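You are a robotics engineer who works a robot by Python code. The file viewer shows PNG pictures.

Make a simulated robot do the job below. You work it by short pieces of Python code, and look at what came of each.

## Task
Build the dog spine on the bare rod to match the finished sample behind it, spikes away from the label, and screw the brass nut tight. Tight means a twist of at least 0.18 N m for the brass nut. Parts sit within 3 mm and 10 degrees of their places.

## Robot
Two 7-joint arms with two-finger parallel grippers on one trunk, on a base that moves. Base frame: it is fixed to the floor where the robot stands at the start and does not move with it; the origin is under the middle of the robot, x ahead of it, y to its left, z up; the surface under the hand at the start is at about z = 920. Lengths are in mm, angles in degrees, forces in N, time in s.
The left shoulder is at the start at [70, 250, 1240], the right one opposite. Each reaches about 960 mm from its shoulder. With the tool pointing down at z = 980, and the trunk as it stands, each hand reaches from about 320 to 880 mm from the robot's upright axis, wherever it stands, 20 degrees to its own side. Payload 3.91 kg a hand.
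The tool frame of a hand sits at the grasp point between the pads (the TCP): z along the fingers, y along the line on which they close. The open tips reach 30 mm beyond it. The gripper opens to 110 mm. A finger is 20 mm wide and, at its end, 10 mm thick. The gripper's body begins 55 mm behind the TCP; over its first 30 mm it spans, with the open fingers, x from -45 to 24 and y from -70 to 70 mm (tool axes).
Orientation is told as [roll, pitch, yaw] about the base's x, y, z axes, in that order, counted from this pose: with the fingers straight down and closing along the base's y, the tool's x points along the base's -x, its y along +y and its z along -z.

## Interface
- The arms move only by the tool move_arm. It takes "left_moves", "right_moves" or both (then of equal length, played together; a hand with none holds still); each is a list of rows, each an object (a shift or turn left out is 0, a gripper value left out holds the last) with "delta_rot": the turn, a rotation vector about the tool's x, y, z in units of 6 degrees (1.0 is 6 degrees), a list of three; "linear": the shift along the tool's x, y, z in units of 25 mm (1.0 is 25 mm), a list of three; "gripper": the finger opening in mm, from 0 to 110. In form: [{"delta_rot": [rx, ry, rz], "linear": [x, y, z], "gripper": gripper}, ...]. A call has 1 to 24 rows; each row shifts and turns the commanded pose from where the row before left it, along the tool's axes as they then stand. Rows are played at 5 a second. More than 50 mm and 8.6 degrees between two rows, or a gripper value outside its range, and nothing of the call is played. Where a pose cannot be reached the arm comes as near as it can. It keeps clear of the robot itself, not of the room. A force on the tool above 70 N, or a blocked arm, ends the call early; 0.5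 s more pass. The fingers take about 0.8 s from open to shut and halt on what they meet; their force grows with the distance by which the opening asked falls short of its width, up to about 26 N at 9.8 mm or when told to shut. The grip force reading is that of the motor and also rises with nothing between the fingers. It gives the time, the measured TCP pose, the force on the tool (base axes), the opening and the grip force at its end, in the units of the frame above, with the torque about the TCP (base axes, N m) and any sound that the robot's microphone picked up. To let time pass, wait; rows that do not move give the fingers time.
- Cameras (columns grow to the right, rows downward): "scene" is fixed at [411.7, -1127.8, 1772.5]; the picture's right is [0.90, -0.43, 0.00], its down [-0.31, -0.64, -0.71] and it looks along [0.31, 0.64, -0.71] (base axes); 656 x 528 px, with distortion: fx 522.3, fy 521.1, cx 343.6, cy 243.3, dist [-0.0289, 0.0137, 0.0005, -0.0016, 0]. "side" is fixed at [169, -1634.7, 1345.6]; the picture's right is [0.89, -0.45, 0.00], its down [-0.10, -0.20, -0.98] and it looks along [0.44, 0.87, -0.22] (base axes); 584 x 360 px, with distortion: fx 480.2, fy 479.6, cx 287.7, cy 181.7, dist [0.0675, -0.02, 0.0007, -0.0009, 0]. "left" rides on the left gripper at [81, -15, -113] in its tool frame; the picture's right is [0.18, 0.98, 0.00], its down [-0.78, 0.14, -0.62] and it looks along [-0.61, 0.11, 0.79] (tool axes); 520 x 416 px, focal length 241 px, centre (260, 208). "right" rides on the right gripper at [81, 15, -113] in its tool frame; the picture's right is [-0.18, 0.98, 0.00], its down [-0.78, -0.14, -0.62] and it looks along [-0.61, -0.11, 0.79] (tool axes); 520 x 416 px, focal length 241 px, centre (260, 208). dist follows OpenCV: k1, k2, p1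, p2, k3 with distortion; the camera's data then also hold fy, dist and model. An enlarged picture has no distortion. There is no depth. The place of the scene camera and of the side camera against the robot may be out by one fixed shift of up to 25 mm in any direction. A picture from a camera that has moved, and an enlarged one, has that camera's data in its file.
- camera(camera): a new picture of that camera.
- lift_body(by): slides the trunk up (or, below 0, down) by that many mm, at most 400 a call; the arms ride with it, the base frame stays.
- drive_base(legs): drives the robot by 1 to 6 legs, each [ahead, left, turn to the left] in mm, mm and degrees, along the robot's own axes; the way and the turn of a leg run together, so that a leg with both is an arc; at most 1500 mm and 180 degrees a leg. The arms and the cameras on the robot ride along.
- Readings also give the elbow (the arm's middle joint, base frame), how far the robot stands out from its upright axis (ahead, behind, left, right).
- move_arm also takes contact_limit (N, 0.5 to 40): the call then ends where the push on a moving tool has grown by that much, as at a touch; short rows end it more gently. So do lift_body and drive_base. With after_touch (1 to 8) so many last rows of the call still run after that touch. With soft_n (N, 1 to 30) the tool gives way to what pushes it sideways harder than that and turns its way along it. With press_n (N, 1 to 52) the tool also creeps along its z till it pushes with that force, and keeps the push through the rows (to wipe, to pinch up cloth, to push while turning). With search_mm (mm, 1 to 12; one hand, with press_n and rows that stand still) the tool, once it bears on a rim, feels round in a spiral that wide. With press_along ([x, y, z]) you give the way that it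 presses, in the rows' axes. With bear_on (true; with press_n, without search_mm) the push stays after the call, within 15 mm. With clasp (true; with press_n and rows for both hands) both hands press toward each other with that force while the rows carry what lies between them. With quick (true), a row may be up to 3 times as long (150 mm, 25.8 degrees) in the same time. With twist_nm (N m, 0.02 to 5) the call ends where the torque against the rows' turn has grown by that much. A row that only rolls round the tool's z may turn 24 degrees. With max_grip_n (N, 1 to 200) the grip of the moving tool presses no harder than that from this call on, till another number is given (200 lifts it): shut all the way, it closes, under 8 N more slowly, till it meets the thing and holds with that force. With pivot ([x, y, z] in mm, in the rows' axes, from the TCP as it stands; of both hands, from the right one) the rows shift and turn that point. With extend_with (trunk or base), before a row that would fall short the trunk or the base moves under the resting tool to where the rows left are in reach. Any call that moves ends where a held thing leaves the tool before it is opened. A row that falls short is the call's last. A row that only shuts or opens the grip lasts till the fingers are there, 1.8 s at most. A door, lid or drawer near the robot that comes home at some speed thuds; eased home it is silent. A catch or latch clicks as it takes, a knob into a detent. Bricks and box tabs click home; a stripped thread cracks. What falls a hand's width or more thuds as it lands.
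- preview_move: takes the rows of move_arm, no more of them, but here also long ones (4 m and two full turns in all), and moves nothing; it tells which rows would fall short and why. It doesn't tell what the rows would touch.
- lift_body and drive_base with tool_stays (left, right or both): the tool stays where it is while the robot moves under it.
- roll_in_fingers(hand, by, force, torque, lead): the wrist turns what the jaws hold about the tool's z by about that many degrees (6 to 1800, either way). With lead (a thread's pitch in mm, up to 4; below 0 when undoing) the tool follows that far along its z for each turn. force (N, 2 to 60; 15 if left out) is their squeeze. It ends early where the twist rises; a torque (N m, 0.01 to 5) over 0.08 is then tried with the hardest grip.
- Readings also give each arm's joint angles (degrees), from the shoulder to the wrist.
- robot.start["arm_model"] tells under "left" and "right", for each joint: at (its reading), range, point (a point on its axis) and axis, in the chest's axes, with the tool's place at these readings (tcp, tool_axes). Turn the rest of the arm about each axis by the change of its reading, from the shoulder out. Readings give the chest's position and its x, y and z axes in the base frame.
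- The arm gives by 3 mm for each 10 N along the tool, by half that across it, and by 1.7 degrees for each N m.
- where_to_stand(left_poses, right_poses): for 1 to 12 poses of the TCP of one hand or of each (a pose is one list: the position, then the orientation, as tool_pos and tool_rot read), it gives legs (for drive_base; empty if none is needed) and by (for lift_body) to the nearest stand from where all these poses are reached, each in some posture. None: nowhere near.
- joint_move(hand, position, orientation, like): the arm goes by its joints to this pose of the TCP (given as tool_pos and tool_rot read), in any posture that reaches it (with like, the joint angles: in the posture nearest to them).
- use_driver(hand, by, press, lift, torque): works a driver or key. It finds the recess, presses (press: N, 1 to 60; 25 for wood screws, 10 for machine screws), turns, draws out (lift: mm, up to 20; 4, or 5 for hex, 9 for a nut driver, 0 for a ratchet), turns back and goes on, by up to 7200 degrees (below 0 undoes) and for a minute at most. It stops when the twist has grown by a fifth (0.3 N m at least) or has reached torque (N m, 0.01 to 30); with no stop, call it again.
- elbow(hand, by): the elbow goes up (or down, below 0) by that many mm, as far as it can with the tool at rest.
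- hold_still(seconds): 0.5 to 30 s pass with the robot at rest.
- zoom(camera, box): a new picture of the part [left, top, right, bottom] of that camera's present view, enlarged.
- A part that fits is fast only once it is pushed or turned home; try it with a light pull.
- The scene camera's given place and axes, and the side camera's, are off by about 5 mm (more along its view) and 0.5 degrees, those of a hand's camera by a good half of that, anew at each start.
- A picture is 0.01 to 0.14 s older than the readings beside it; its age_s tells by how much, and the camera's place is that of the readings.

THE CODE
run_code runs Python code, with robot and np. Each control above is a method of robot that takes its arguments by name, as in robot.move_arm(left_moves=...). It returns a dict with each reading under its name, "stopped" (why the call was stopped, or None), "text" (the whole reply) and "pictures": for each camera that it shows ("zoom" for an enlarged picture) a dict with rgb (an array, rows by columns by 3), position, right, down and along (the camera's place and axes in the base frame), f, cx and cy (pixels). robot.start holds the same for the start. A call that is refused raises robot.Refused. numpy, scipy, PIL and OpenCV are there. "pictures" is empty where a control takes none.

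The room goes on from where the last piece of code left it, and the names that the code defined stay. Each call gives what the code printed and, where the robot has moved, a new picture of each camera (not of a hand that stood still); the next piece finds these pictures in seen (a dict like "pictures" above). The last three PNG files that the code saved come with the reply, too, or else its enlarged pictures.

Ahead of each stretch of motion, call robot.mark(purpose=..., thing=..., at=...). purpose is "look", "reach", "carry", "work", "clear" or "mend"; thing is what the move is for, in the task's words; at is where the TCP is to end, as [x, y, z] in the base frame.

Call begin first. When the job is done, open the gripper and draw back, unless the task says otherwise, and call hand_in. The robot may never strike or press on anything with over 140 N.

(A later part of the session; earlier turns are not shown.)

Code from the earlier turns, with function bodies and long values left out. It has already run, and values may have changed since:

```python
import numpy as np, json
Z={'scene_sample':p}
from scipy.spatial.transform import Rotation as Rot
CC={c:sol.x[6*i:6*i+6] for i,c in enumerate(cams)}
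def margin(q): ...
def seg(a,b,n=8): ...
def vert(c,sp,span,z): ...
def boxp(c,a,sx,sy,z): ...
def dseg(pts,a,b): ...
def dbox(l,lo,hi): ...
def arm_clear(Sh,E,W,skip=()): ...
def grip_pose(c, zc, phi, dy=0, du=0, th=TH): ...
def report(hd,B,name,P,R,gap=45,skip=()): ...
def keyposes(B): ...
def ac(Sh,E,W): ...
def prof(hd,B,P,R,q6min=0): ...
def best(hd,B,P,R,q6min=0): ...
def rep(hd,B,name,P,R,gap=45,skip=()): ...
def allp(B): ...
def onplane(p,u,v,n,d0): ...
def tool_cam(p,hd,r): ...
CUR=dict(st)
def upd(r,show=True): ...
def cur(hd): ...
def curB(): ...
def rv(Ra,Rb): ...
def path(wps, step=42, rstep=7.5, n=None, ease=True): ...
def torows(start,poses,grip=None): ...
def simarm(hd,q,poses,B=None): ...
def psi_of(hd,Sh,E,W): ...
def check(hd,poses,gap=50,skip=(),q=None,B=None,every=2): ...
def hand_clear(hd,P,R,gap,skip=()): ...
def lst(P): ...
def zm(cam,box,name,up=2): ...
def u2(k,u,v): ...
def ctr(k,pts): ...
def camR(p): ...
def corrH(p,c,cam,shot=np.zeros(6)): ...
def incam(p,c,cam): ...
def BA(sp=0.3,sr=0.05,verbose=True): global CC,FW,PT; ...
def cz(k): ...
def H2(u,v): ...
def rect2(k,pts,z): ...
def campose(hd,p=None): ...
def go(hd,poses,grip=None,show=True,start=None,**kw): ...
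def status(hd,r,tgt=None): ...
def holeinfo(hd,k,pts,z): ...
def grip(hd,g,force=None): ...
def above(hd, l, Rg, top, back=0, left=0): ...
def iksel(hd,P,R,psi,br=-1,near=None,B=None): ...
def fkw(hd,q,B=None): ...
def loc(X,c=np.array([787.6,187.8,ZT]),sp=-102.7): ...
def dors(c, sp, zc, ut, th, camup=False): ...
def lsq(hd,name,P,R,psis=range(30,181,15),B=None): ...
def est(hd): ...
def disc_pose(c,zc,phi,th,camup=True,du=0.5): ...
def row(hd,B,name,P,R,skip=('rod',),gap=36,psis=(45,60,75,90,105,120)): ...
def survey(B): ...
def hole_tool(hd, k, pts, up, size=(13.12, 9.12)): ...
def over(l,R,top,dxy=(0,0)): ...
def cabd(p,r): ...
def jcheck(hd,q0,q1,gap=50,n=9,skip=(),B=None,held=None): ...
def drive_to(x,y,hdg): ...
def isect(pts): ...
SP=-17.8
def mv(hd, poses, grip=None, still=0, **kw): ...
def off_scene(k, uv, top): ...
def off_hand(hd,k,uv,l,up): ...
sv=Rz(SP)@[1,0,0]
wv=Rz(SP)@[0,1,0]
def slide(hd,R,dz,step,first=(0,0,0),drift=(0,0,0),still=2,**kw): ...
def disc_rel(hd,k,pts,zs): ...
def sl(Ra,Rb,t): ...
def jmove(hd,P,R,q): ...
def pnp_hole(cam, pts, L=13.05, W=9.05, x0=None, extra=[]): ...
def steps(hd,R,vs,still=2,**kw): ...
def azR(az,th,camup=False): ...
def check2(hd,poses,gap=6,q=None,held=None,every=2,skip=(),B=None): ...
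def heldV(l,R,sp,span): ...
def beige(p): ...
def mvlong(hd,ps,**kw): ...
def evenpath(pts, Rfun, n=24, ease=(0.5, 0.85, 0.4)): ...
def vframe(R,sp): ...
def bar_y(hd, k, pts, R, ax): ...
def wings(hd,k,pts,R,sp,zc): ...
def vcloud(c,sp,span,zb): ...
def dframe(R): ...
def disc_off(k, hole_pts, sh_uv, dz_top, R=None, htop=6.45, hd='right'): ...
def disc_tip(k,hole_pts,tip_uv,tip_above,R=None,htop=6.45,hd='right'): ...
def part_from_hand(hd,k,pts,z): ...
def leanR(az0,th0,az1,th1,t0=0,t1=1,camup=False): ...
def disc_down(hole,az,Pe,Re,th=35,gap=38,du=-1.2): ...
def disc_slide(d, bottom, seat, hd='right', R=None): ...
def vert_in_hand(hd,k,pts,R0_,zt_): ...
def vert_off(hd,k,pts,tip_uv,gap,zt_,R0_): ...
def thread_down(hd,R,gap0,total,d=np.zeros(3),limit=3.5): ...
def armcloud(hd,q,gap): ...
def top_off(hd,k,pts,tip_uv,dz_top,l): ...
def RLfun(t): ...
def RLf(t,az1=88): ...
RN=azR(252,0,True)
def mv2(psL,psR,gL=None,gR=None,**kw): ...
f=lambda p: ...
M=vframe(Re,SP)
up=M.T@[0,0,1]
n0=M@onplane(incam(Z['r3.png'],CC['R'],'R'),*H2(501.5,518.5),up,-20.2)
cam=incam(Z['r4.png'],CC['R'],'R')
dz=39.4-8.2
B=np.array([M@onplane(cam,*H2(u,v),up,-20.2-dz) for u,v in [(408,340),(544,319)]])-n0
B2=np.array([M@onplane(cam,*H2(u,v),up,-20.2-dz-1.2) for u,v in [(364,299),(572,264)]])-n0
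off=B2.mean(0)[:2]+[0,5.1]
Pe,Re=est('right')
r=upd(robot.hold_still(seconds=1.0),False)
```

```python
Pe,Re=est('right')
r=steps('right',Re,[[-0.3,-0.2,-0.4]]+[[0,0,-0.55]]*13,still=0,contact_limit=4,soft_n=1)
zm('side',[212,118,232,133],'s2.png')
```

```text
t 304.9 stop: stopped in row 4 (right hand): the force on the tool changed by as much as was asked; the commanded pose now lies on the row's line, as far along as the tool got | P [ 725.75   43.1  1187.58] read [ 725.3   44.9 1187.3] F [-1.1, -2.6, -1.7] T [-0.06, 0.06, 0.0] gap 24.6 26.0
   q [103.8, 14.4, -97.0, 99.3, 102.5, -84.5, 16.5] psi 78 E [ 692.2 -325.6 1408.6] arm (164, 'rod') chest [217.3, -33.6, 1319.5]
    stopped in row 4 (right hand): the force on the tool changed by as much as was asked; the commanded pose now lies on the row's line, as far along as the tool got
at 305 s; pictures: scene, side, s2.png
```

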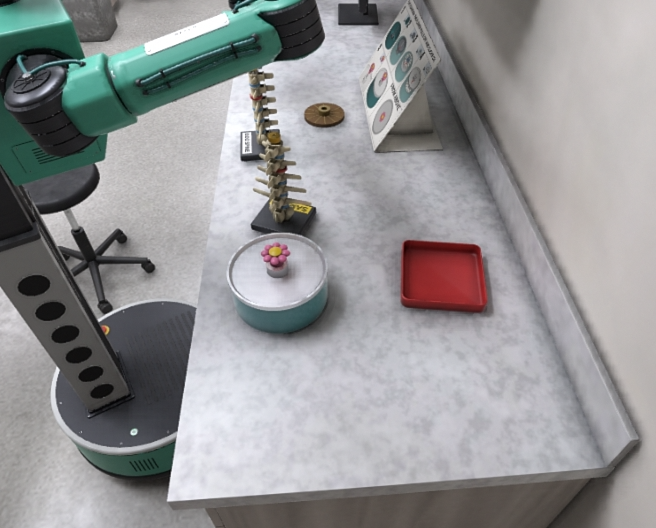

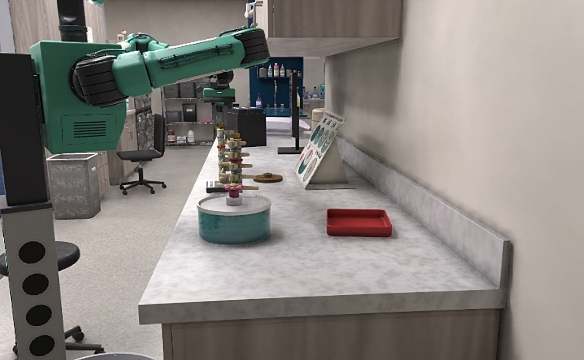

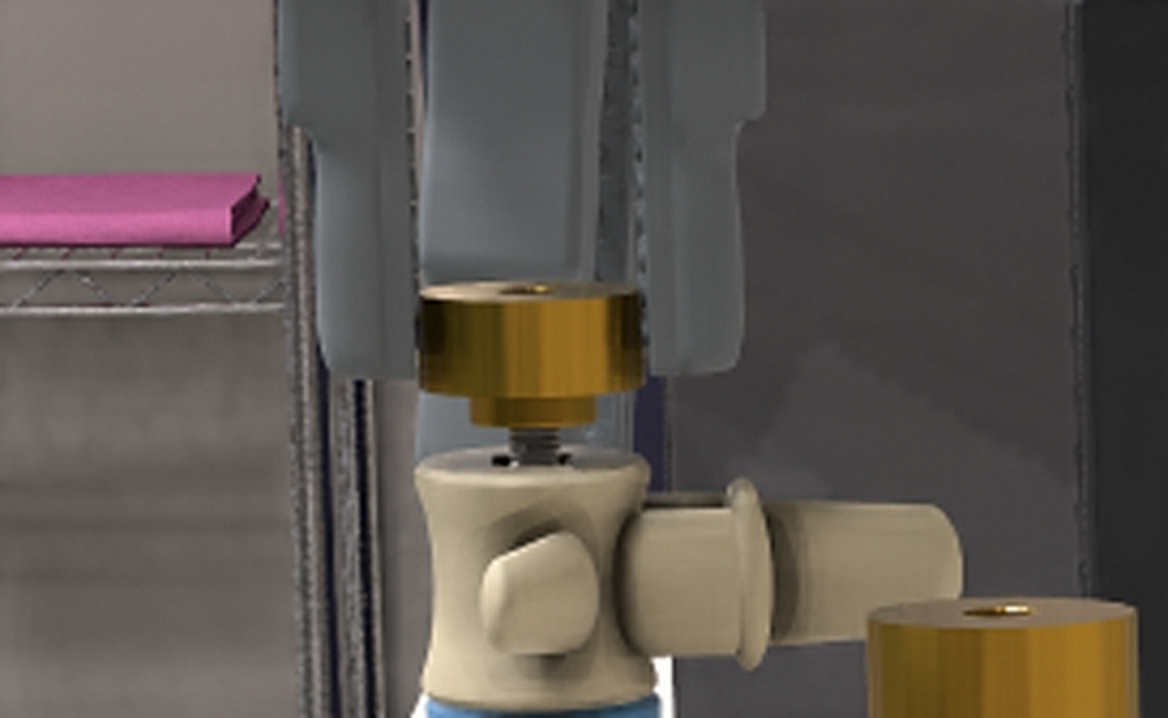

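```python
Pe,Re=est('right')
robot.mark(purpose="work",thing="screw the brass nut tight",at=lst(Pe+[0,0,-5]))
r=upd(robot.move_arm(right_moves=[dict(linear=[0,0,0])]*4,press_n=3),False);status('right',r)
zm('side',[212,118,232,133],'s2.png')
zm('right',[200,115,330,219],'r5.png')
```

```text
t 306.1 stop: None | P [ 725.73   43.13 1187.54] read [ 725.3   44.9 1187.3] F [-0.7, -2.4, 2.0] T [-0.05, 0.02, -0.02] gap 24.6 25.9
   q [103.7, 14.4, -96.9, 99.3, 102.5, -84.5, 16.5] psi 78 E [ 692.2 -325.6 1408.6] arm (164, 'rod') chest [217.2, -33.6, 1319.5]
at 306 s; pictures: scene, side, s2.png, r5.png
```

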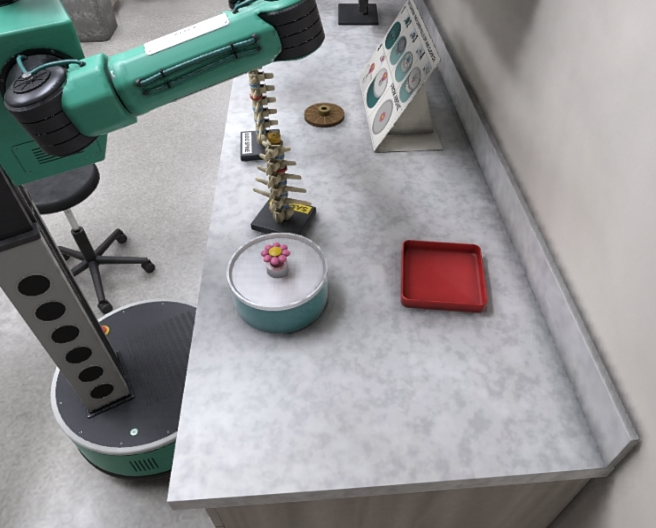

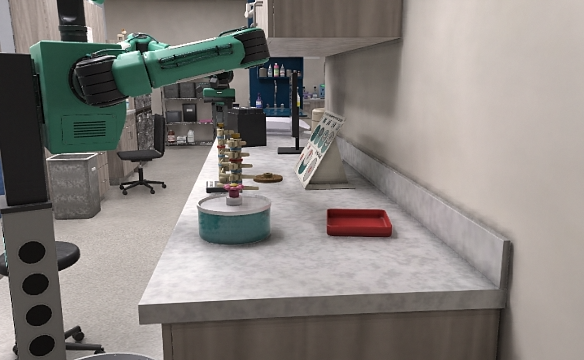

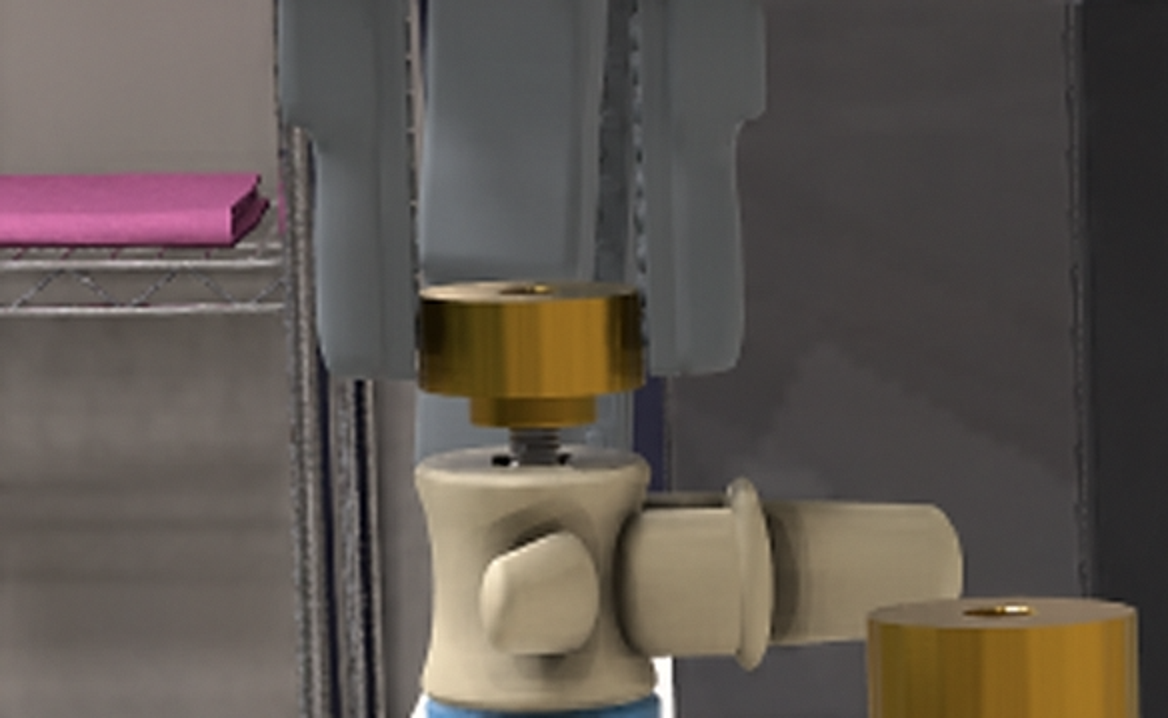

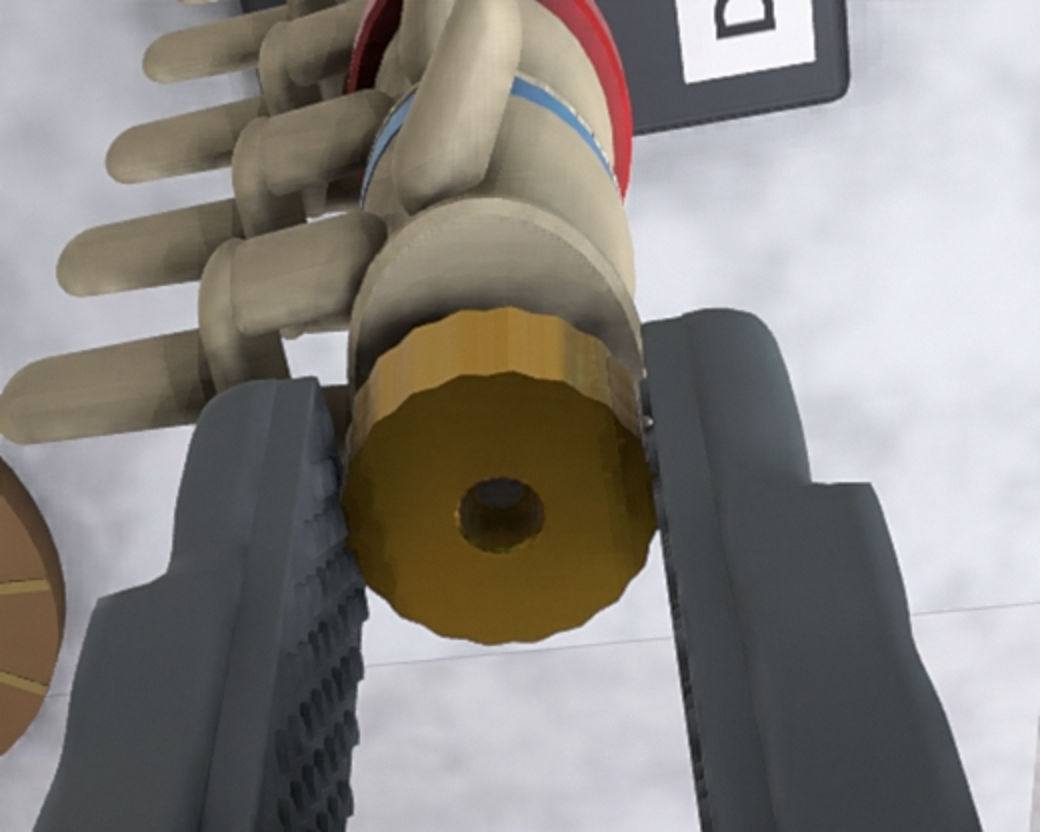

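```python
r=upd(robot.roll_in_fingers(hand='right',by=360,lead=1.0,force=15),False);status('right',r);print(r['text'])
zm('side',[212,118,232,133],'s2.png')
zm('right',[200,115,330,219],'r5.png')
zm('scene',[230,115,300,175],'c_base1.png')
```

```text
t 330.8 stop: None | P [ 726.48   45.34 1187.11] read [ 725.8   44.9 1185.6] F [0.3, 0.1, 0.2] T [0.01, -0.03, 0.02] gap 39.1 0.0
   q [89.0, 13.6, -80.0, 98.8, 90.8, -100.1, 18.3] psi 97 E [ 702.7 -318.5 1314.6] arm (93, 'sample') chest [217.6, -33.2, 1319.0]
    fingers rolled: 360.0 | strokes: 4
t: 330.8
left_tool_pos: [799.1, 263.6, 1150.3]
left_tool_rot: [-0.1, 4.9, -30.0]
left_ft_force: [-0.1, 0.8, -0.4]
left_mean force: [0.0, 0.04, -0.18]
left_wrist_torque: [-0.01, 0.0, 0.01]
left_finger_gap: 22.1
left_grip_force: 0.1
left_joint angles: [115.7, 38.6, -123.7, 95.2, 110.0, -76.9, 12.6]
left_elbow: [534.7, 481.2, 1448.6]
right_tool_pos: [725.8, 44.9, 1185.6]
right_tool_rot: [0.4, 0.6, 71.8]
right_ft_force: [0.3, 0.1, 0.2]
right_mean force: [0.25, 0.21, 0.04]
right_wrist_torque: [0.01, -0.03, 0.02]
right_finger_gap: 39.1
right_grip_force: 0.0
right_joint angles: [89.0, 13.6, -80.0, 98.8, 90.8, -100.1, 18.3]
right_elbow: [702.7, -318.5, 1314.6]
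trunk travel left (down, up): [-755.0, 185.0]
robot x, y, heading: [213.1, -33.2, 5.0]
stands out: [682.0, 290.0, 574.0, 388.0]
chest position: [217.6, -33.2, 1319.0]
chest axes: [[0.9963, 0.0857, -0.0044], [-0.0857, 0.9963, -0.0009], [0.0043, 0.0012, 1.0]]
fingers rolled: 360.0
strokes: 4
at 331 s; pictures: scene, right, side, s2.png, r5.png, c_base1.png
```

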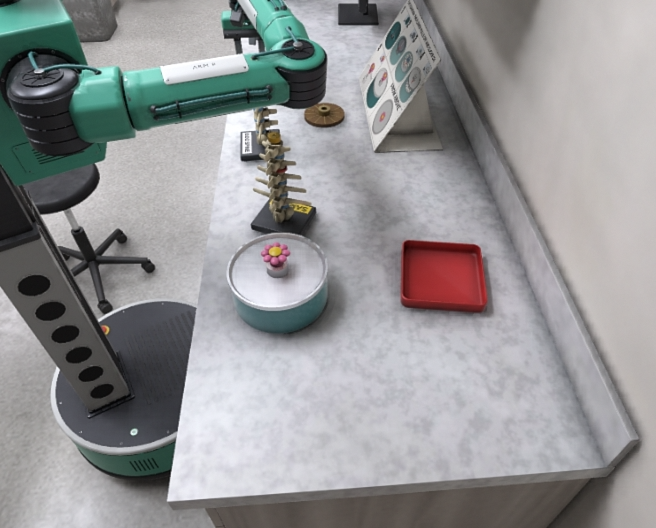

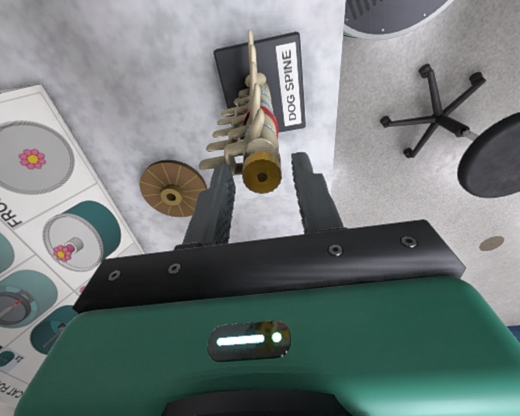

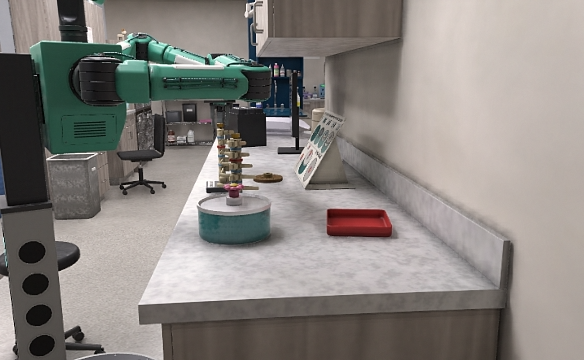

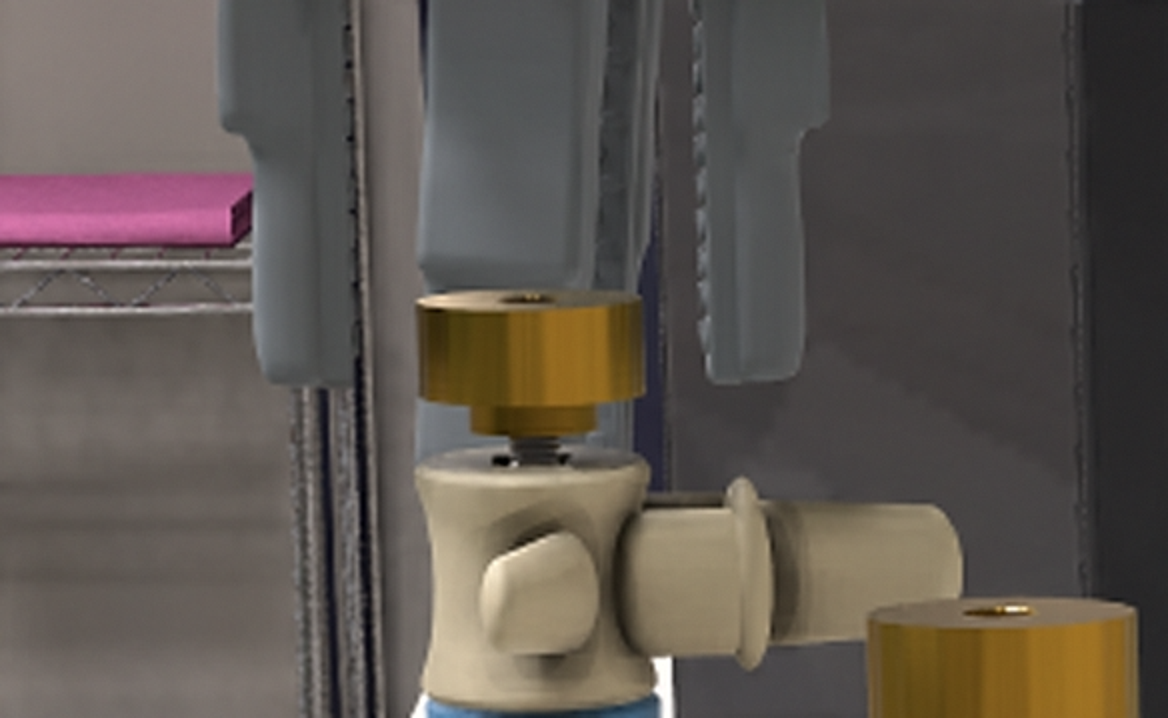

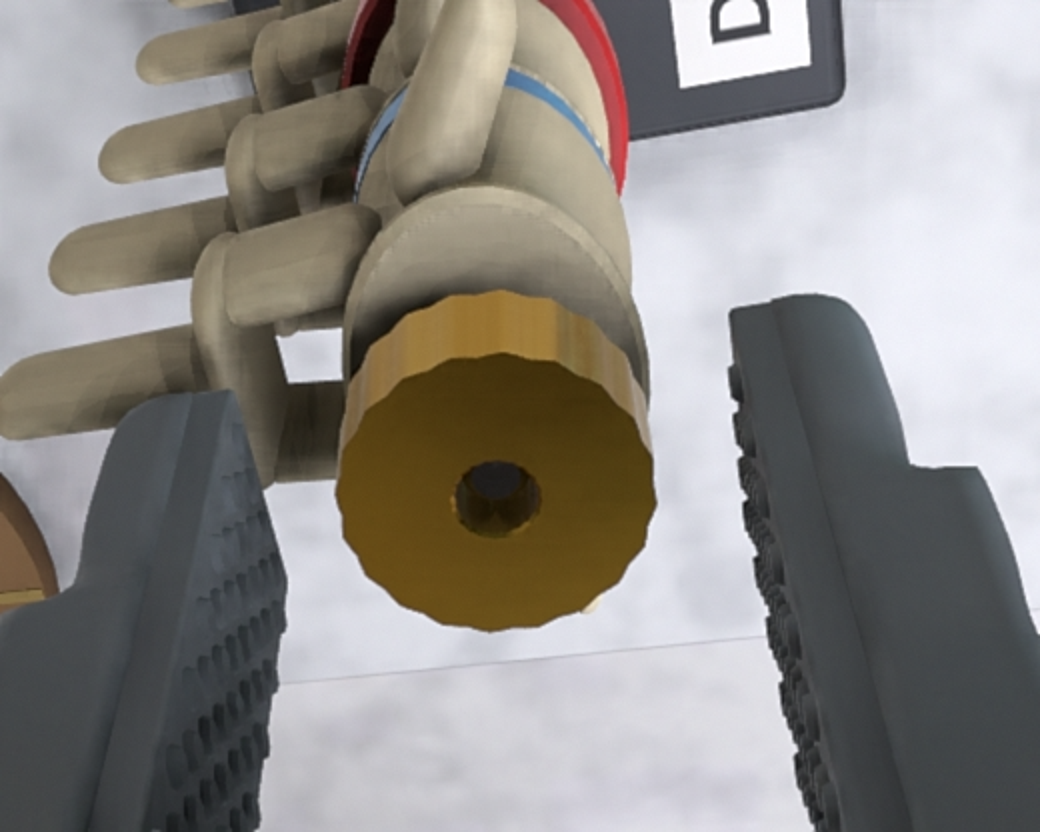

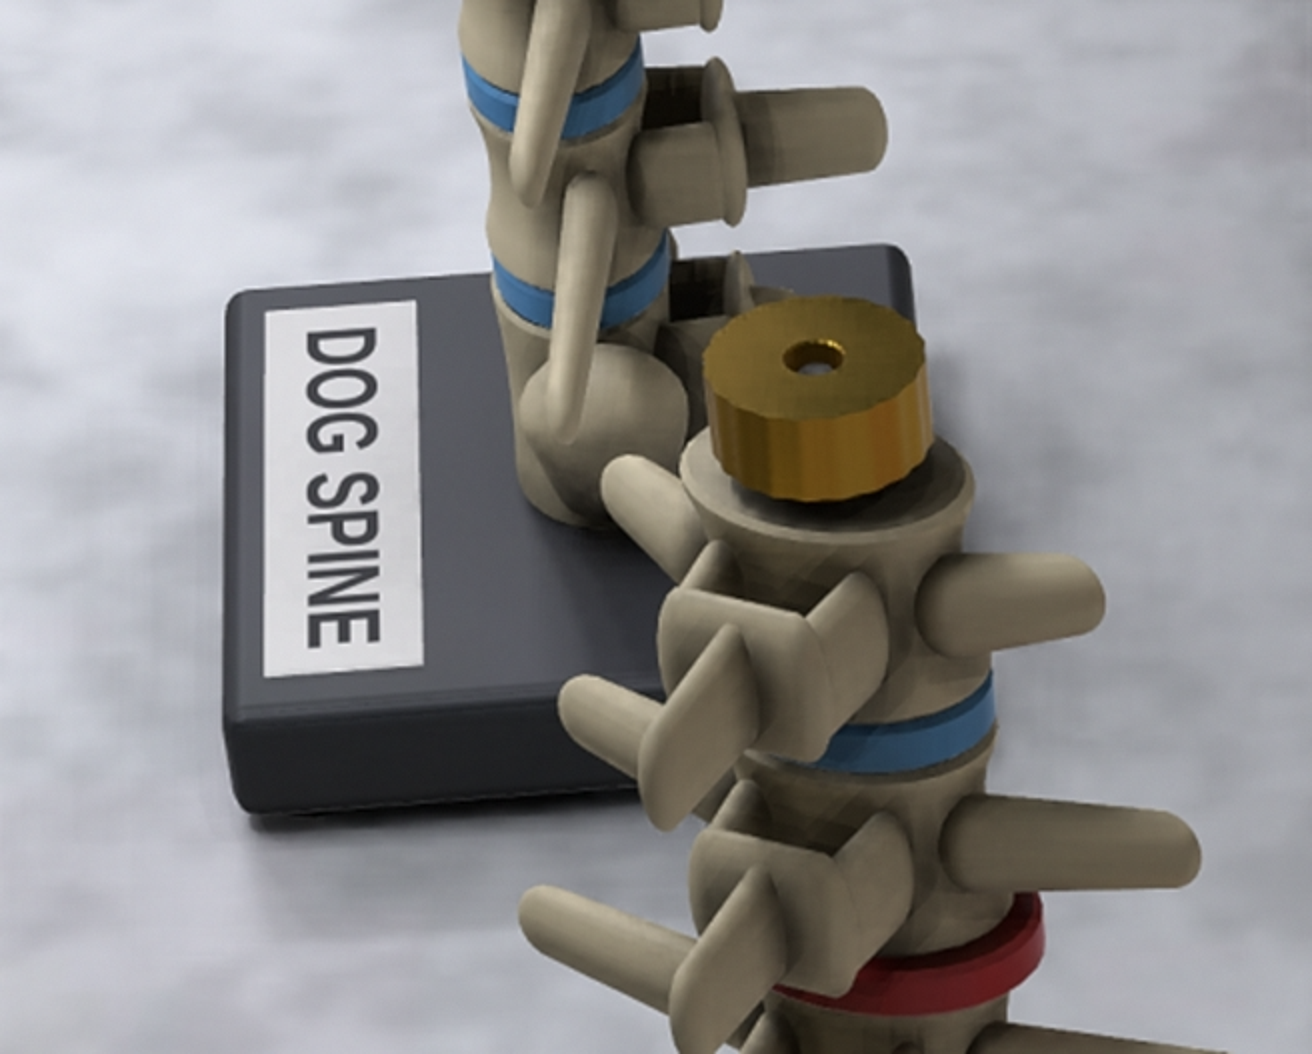

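```python
Pe,Re=est('right')
for psi in (50,60,70,78,90,97,105,110,115,120):
    try:
        q=iksel('right',Pe,Re,psi,near=np.array(CUR['right_joint angles']))
        q=q[0] if isinstance(q,tuple) else q
        P,R,Sh,E,W=fkw('right',np.array(q,float))
        print(psi,np.round(q),E.round(),arm_clear(Sh,E,W),[round(x) for x in (cabd(W,52),cabd(E,62),cabd((E+W)/2,48))])
    except Exception as e: print(psi,'x',e)
```

```text
50 [ 123.    8. -120.   98.  123.  -65.    7.] [ 646. -279. 1529.] (164, 'rod') [127, 84, 97]
60 [ 116.   11. -112.   98.  115.  -72.   11.] [ 667. -299. 1490.] (164, 'rod') [127, 70, 84]
70 [ 109.   13. -104.   98.  108.  -79.   14.] [ 683. -312. 1447.] (164, 'rod') [127, 61, 78]
78 [103.  14. -97.  98. 103. -85.  16.] [ 693. -319. 1410.] (164, 'rod') [127, 61, 78]
90 [ 94.  14. -87.  98.  95. -94.  17.] [ 702. -320. 1352.] (126, 'sample') [127, 82, 88]
97 [  89.   14.  -81.   98.   91. -100.   18.] [ 703. -316. 1319.] (97, 'sample') [127, 103, 99]
105 [  83.   13.  -74.   98.   86. -106.   17.] [ 702. -308. 1281.] (61, 'sample') [127, 131, 113]
110 [  80.   11.  -70.   98.   83. -110.   17.] [ 700. -300. 1258.] (38, 'sample') [127, 150, 123]
115 [  76.   10.  -65.   98.   79. -114.   16.] [ 696. -292. 1236.] (14, 'sample') [127, 170, 134]
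120 x too many indices for array: array is 0-dimensional, but 1 were indexed
at 331 s; pictures: none, as the robot has not moved
```

```python
r=upd(robot.roll_in_fingers(hand='right',by=180,lead=1.0,force=15),False);status('right',r)
zm('side',[212,118,232,133],'s2.png')
```

```text
t 345.9 stop: None | P [ 726.07   44.66 1185.63] read [ 725.5   44.4 1185.4] F [0.0, 0.4, 0.2] T [0.02, 0.01, 0.01] gap 39.7 0.0
   q [84.1, 12.6, -74.2, 99.0, 86.4, -105.6, 18.5] psi 103 E [ 701.7 -314.6 1284. ] arm (65, 'sample') chest [218.6, -34.4, 1317.3]
    fingers rolled: 180.0 | strokes: 3
at 346 s; pictures: scene, side, s2.png
```

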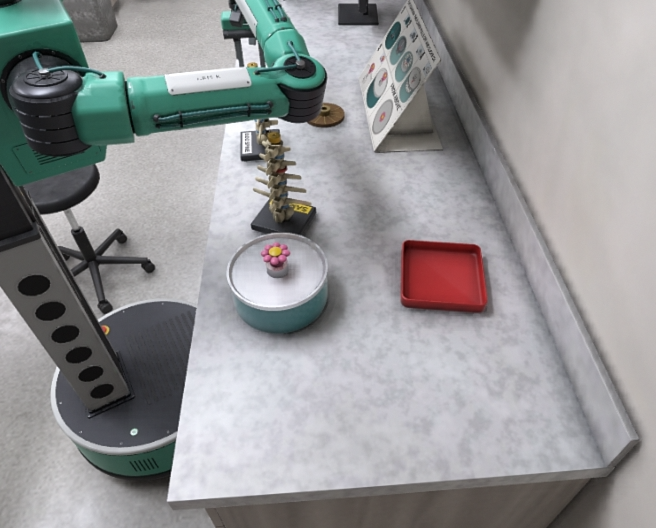

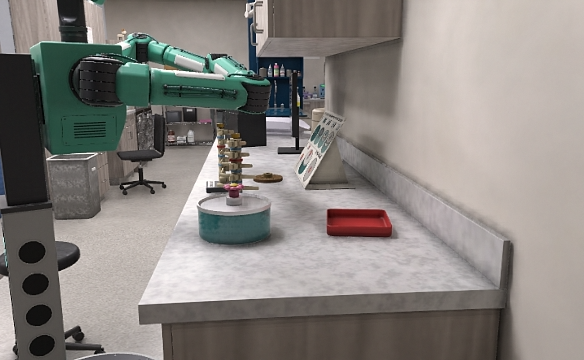

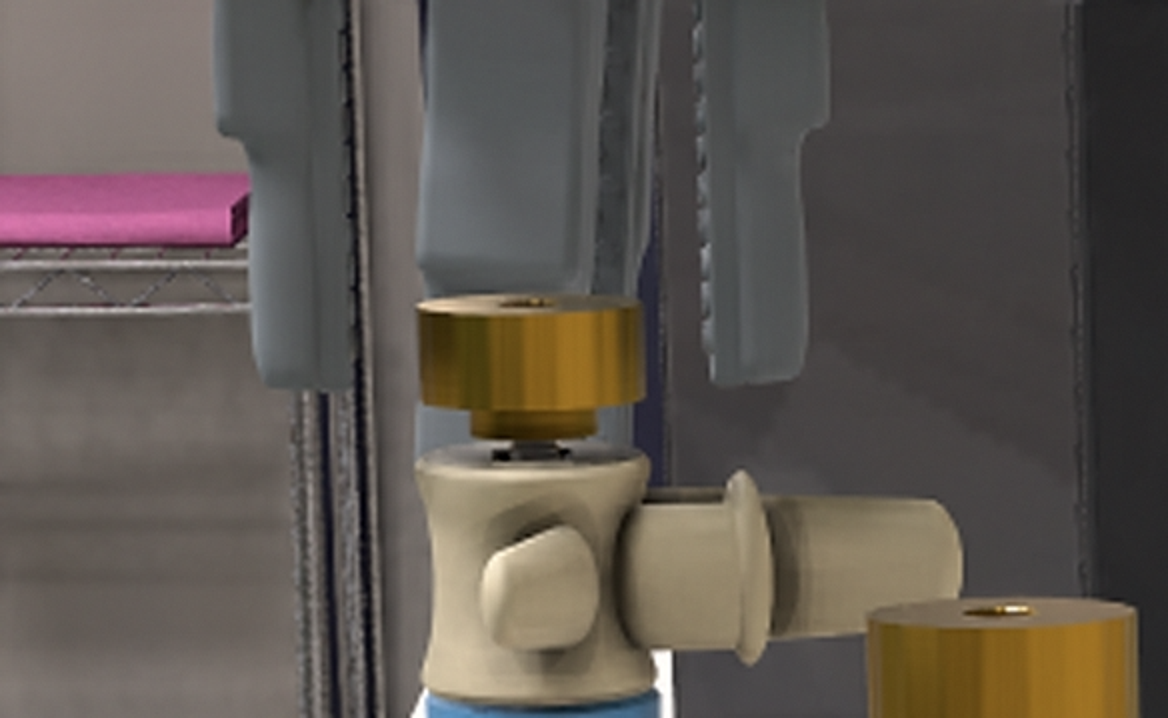

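```python
zm('side',[205,122,245,162],'s3.png')
zm('side',[205,155,245,195],'s4.png')
zm('right',[200,60,330,200],'r5.png')
```

```text
at 346 s; pictures: s3.png, s4.png, r5.png
```

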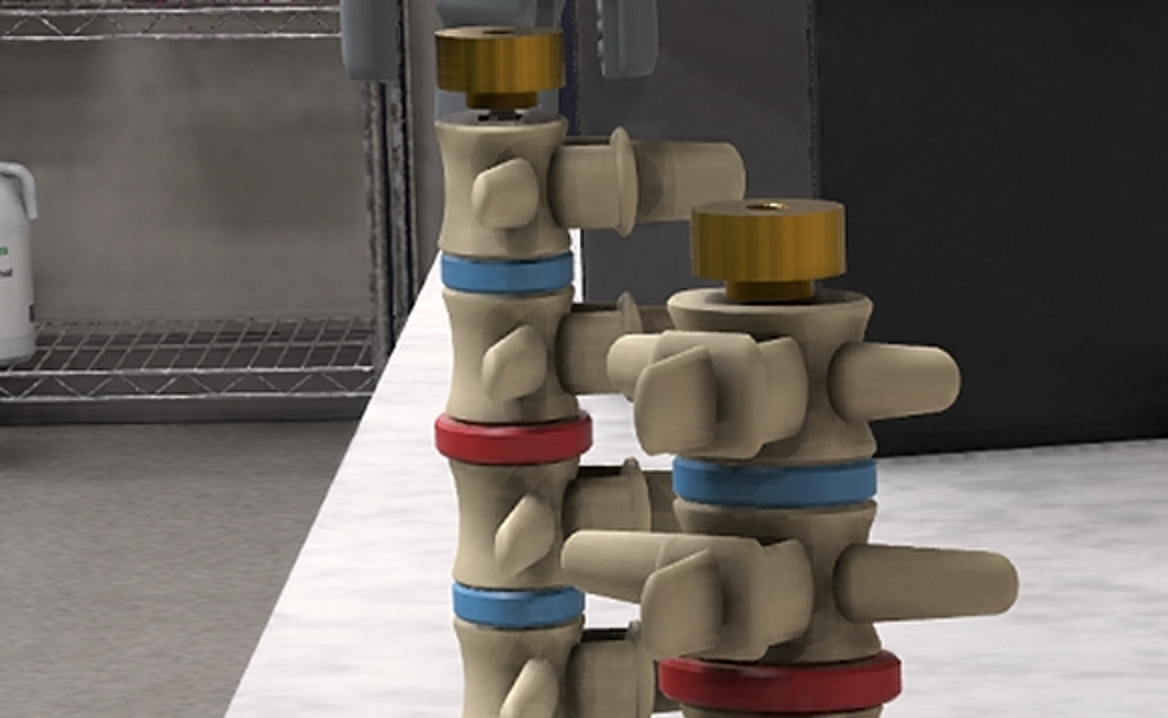

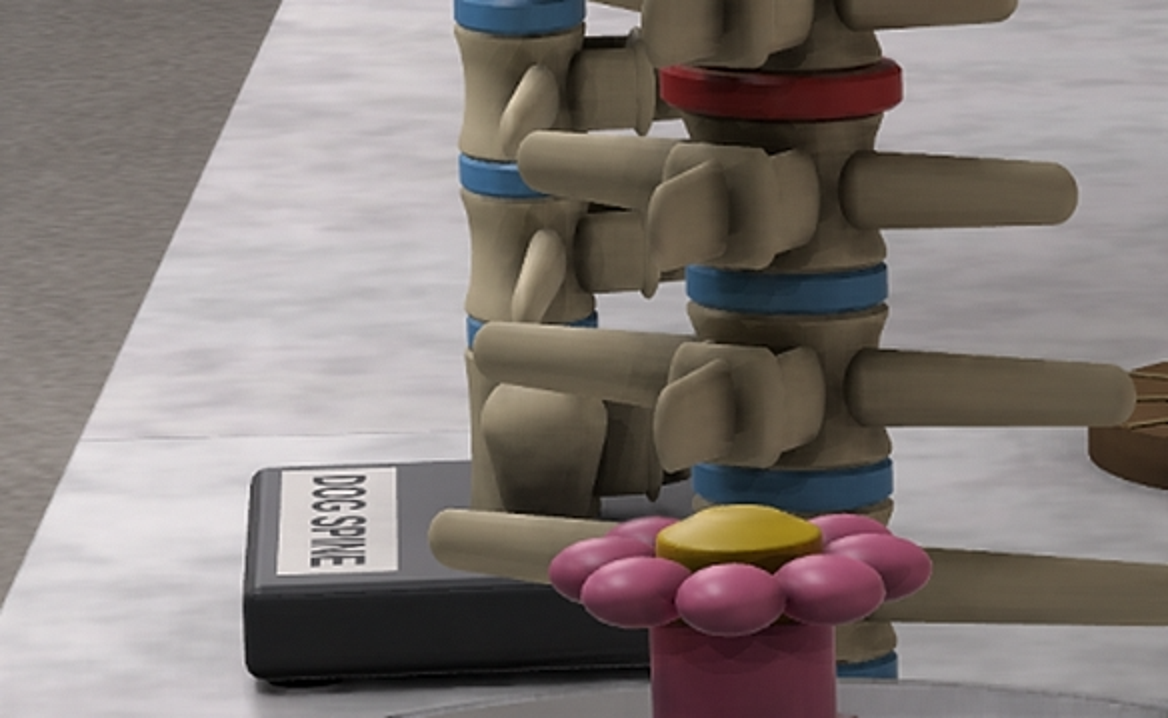

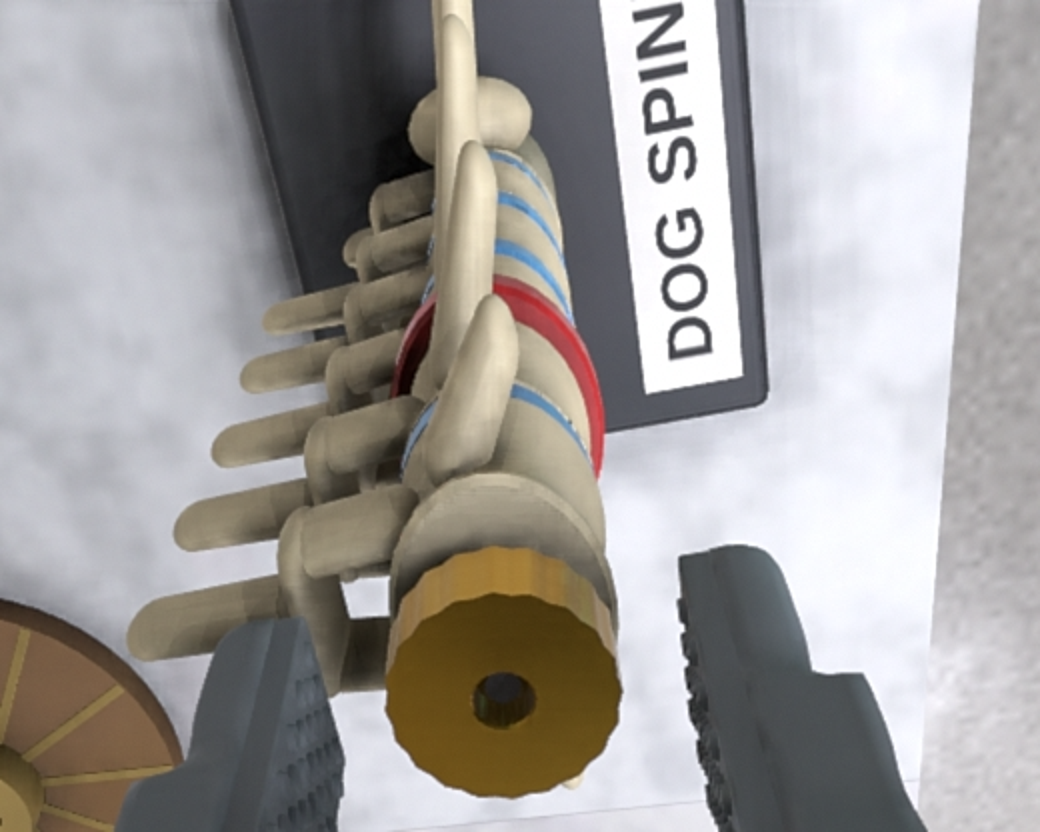

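```python
Pe0,Re0=est('right')
robot.mark(purpose="work",thing="screw the brass nut tight (elbow up, clear of the sample)",at=lst(Pe0))
r=upd(robot.elbow(hand='right',by=200),False);status('right',r,(Pe0,Re0))
zm('side',[212,118,232,133],'s2.png')
zm('right',[200,115,330,219],'r5.png')
```

```text
t 347.6 stop: None | P [ 726.26   44.57 1185.9 ] read [ 725.3   44.8 1186.9] F [-0.6, 0.1, 0.7] T [0.02, -0.04, -0.02] gap 39.7 0.1
   err cam [0.54 0.06 0.4 ] [ 0.15  0.05 -0.01] err read [-0.43  0.3   1.41] [ 0.   -0.07  0.  ]
   q [116.6, 10.9, -111.9, 99.0, 114.5, -71.6, 12.3] psi 60 E [ 666.  -308.1 1488.6] arm (162, 'rod') chest [217.6, -34.2, 1319.0]
at 348 s; pictures: scene, side, s2.png, r5.png
```

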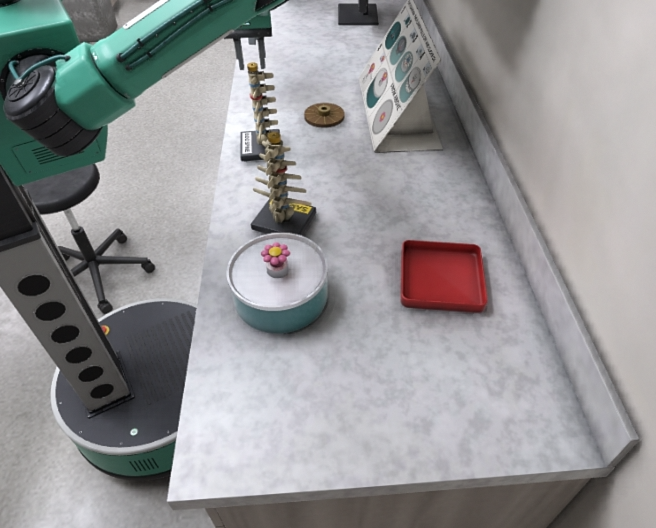

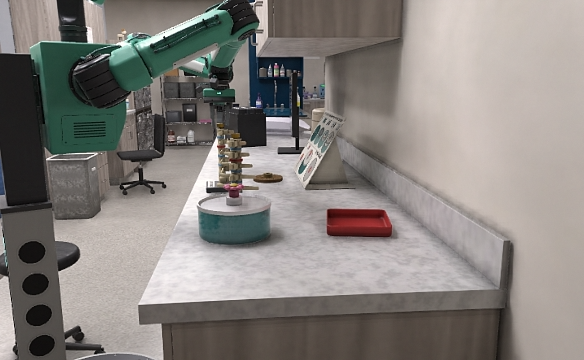

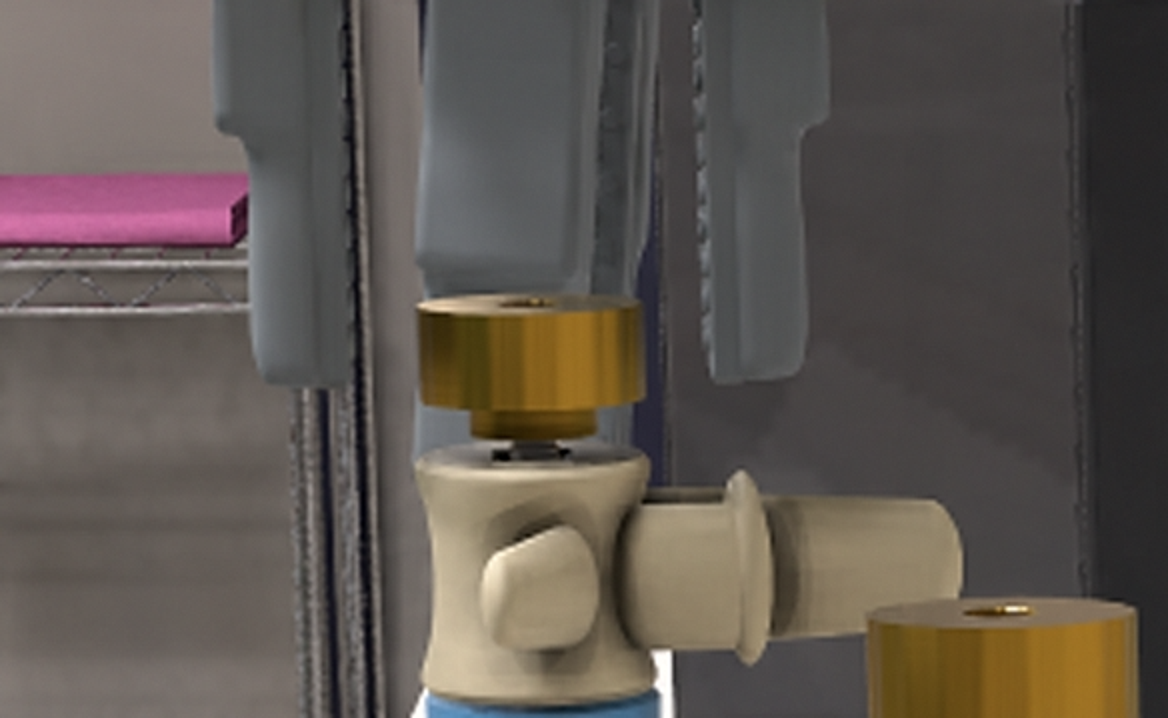

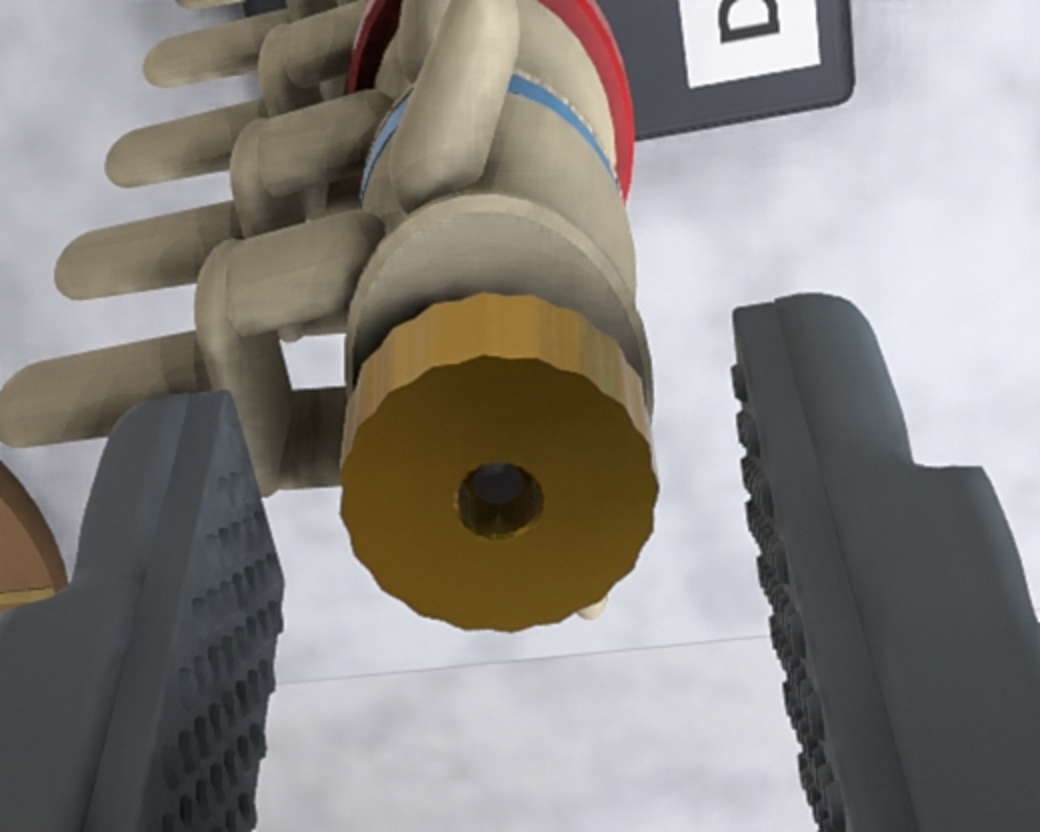

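```python
cam=incam(Z['r5.png'],CC['R'],'R')
# nut top below the TCP: fingertips at 30, side picture: tips y=383, nut top y=303, 8.8 px/mm; when gripped: tips 377, top 290
for dep in (20.2,21.0):
    print(dep,onplane(cam,*H2(499,501.5),np.array([0,0,1.]),dep))
print(Rot.from_matrix(est('right')[1]@RN.T).as_rotvec(degrees=True))
```

```text
20.2 [ 1.23  0.32 20.2 ]
21.0 [ 0.75  0.24 21.  ]
[-0.4   0.21 -0.4 ]
at 348 s; pictures: none, as the robot has not moved
```

```python
robot.mark(purpose="work",thing="screw the brass nut tight",at=lst(est('right')[0]+[0,0,-3]))
r=upd(robot.roll_in_fingers(hand='right',by=900,lead=1.0,force=15),False);status('right',r)
zm('side',[212,118,232,133],'s2.png')
zm('right',[200,115,330,219],'r5.png')
zm('scene',[230,115,300,175],'c_base1.png')
```

```text
t 406.9 stop: None | P [ 725.19   43.29 1182.93] read [ 725.1   44.8 1182.8] F [-0.1, 0.0, -0.5] T [0.01, 0.02, -0.03] gap 38.7 0.0
   q [103.9, 14.2, -97.8, 99.5, 102.2, -83.6, 17.3] psi 76 E [ 692.1 -325.5 1413.9] arm (159, 'rod') chest [217.4, -34.2, 1318.4]
    fingers rolled: 900.0 | strokes: 7
at 407 s; pictures: scene, right, side, s2.png, r5.png, c_base1.png
```

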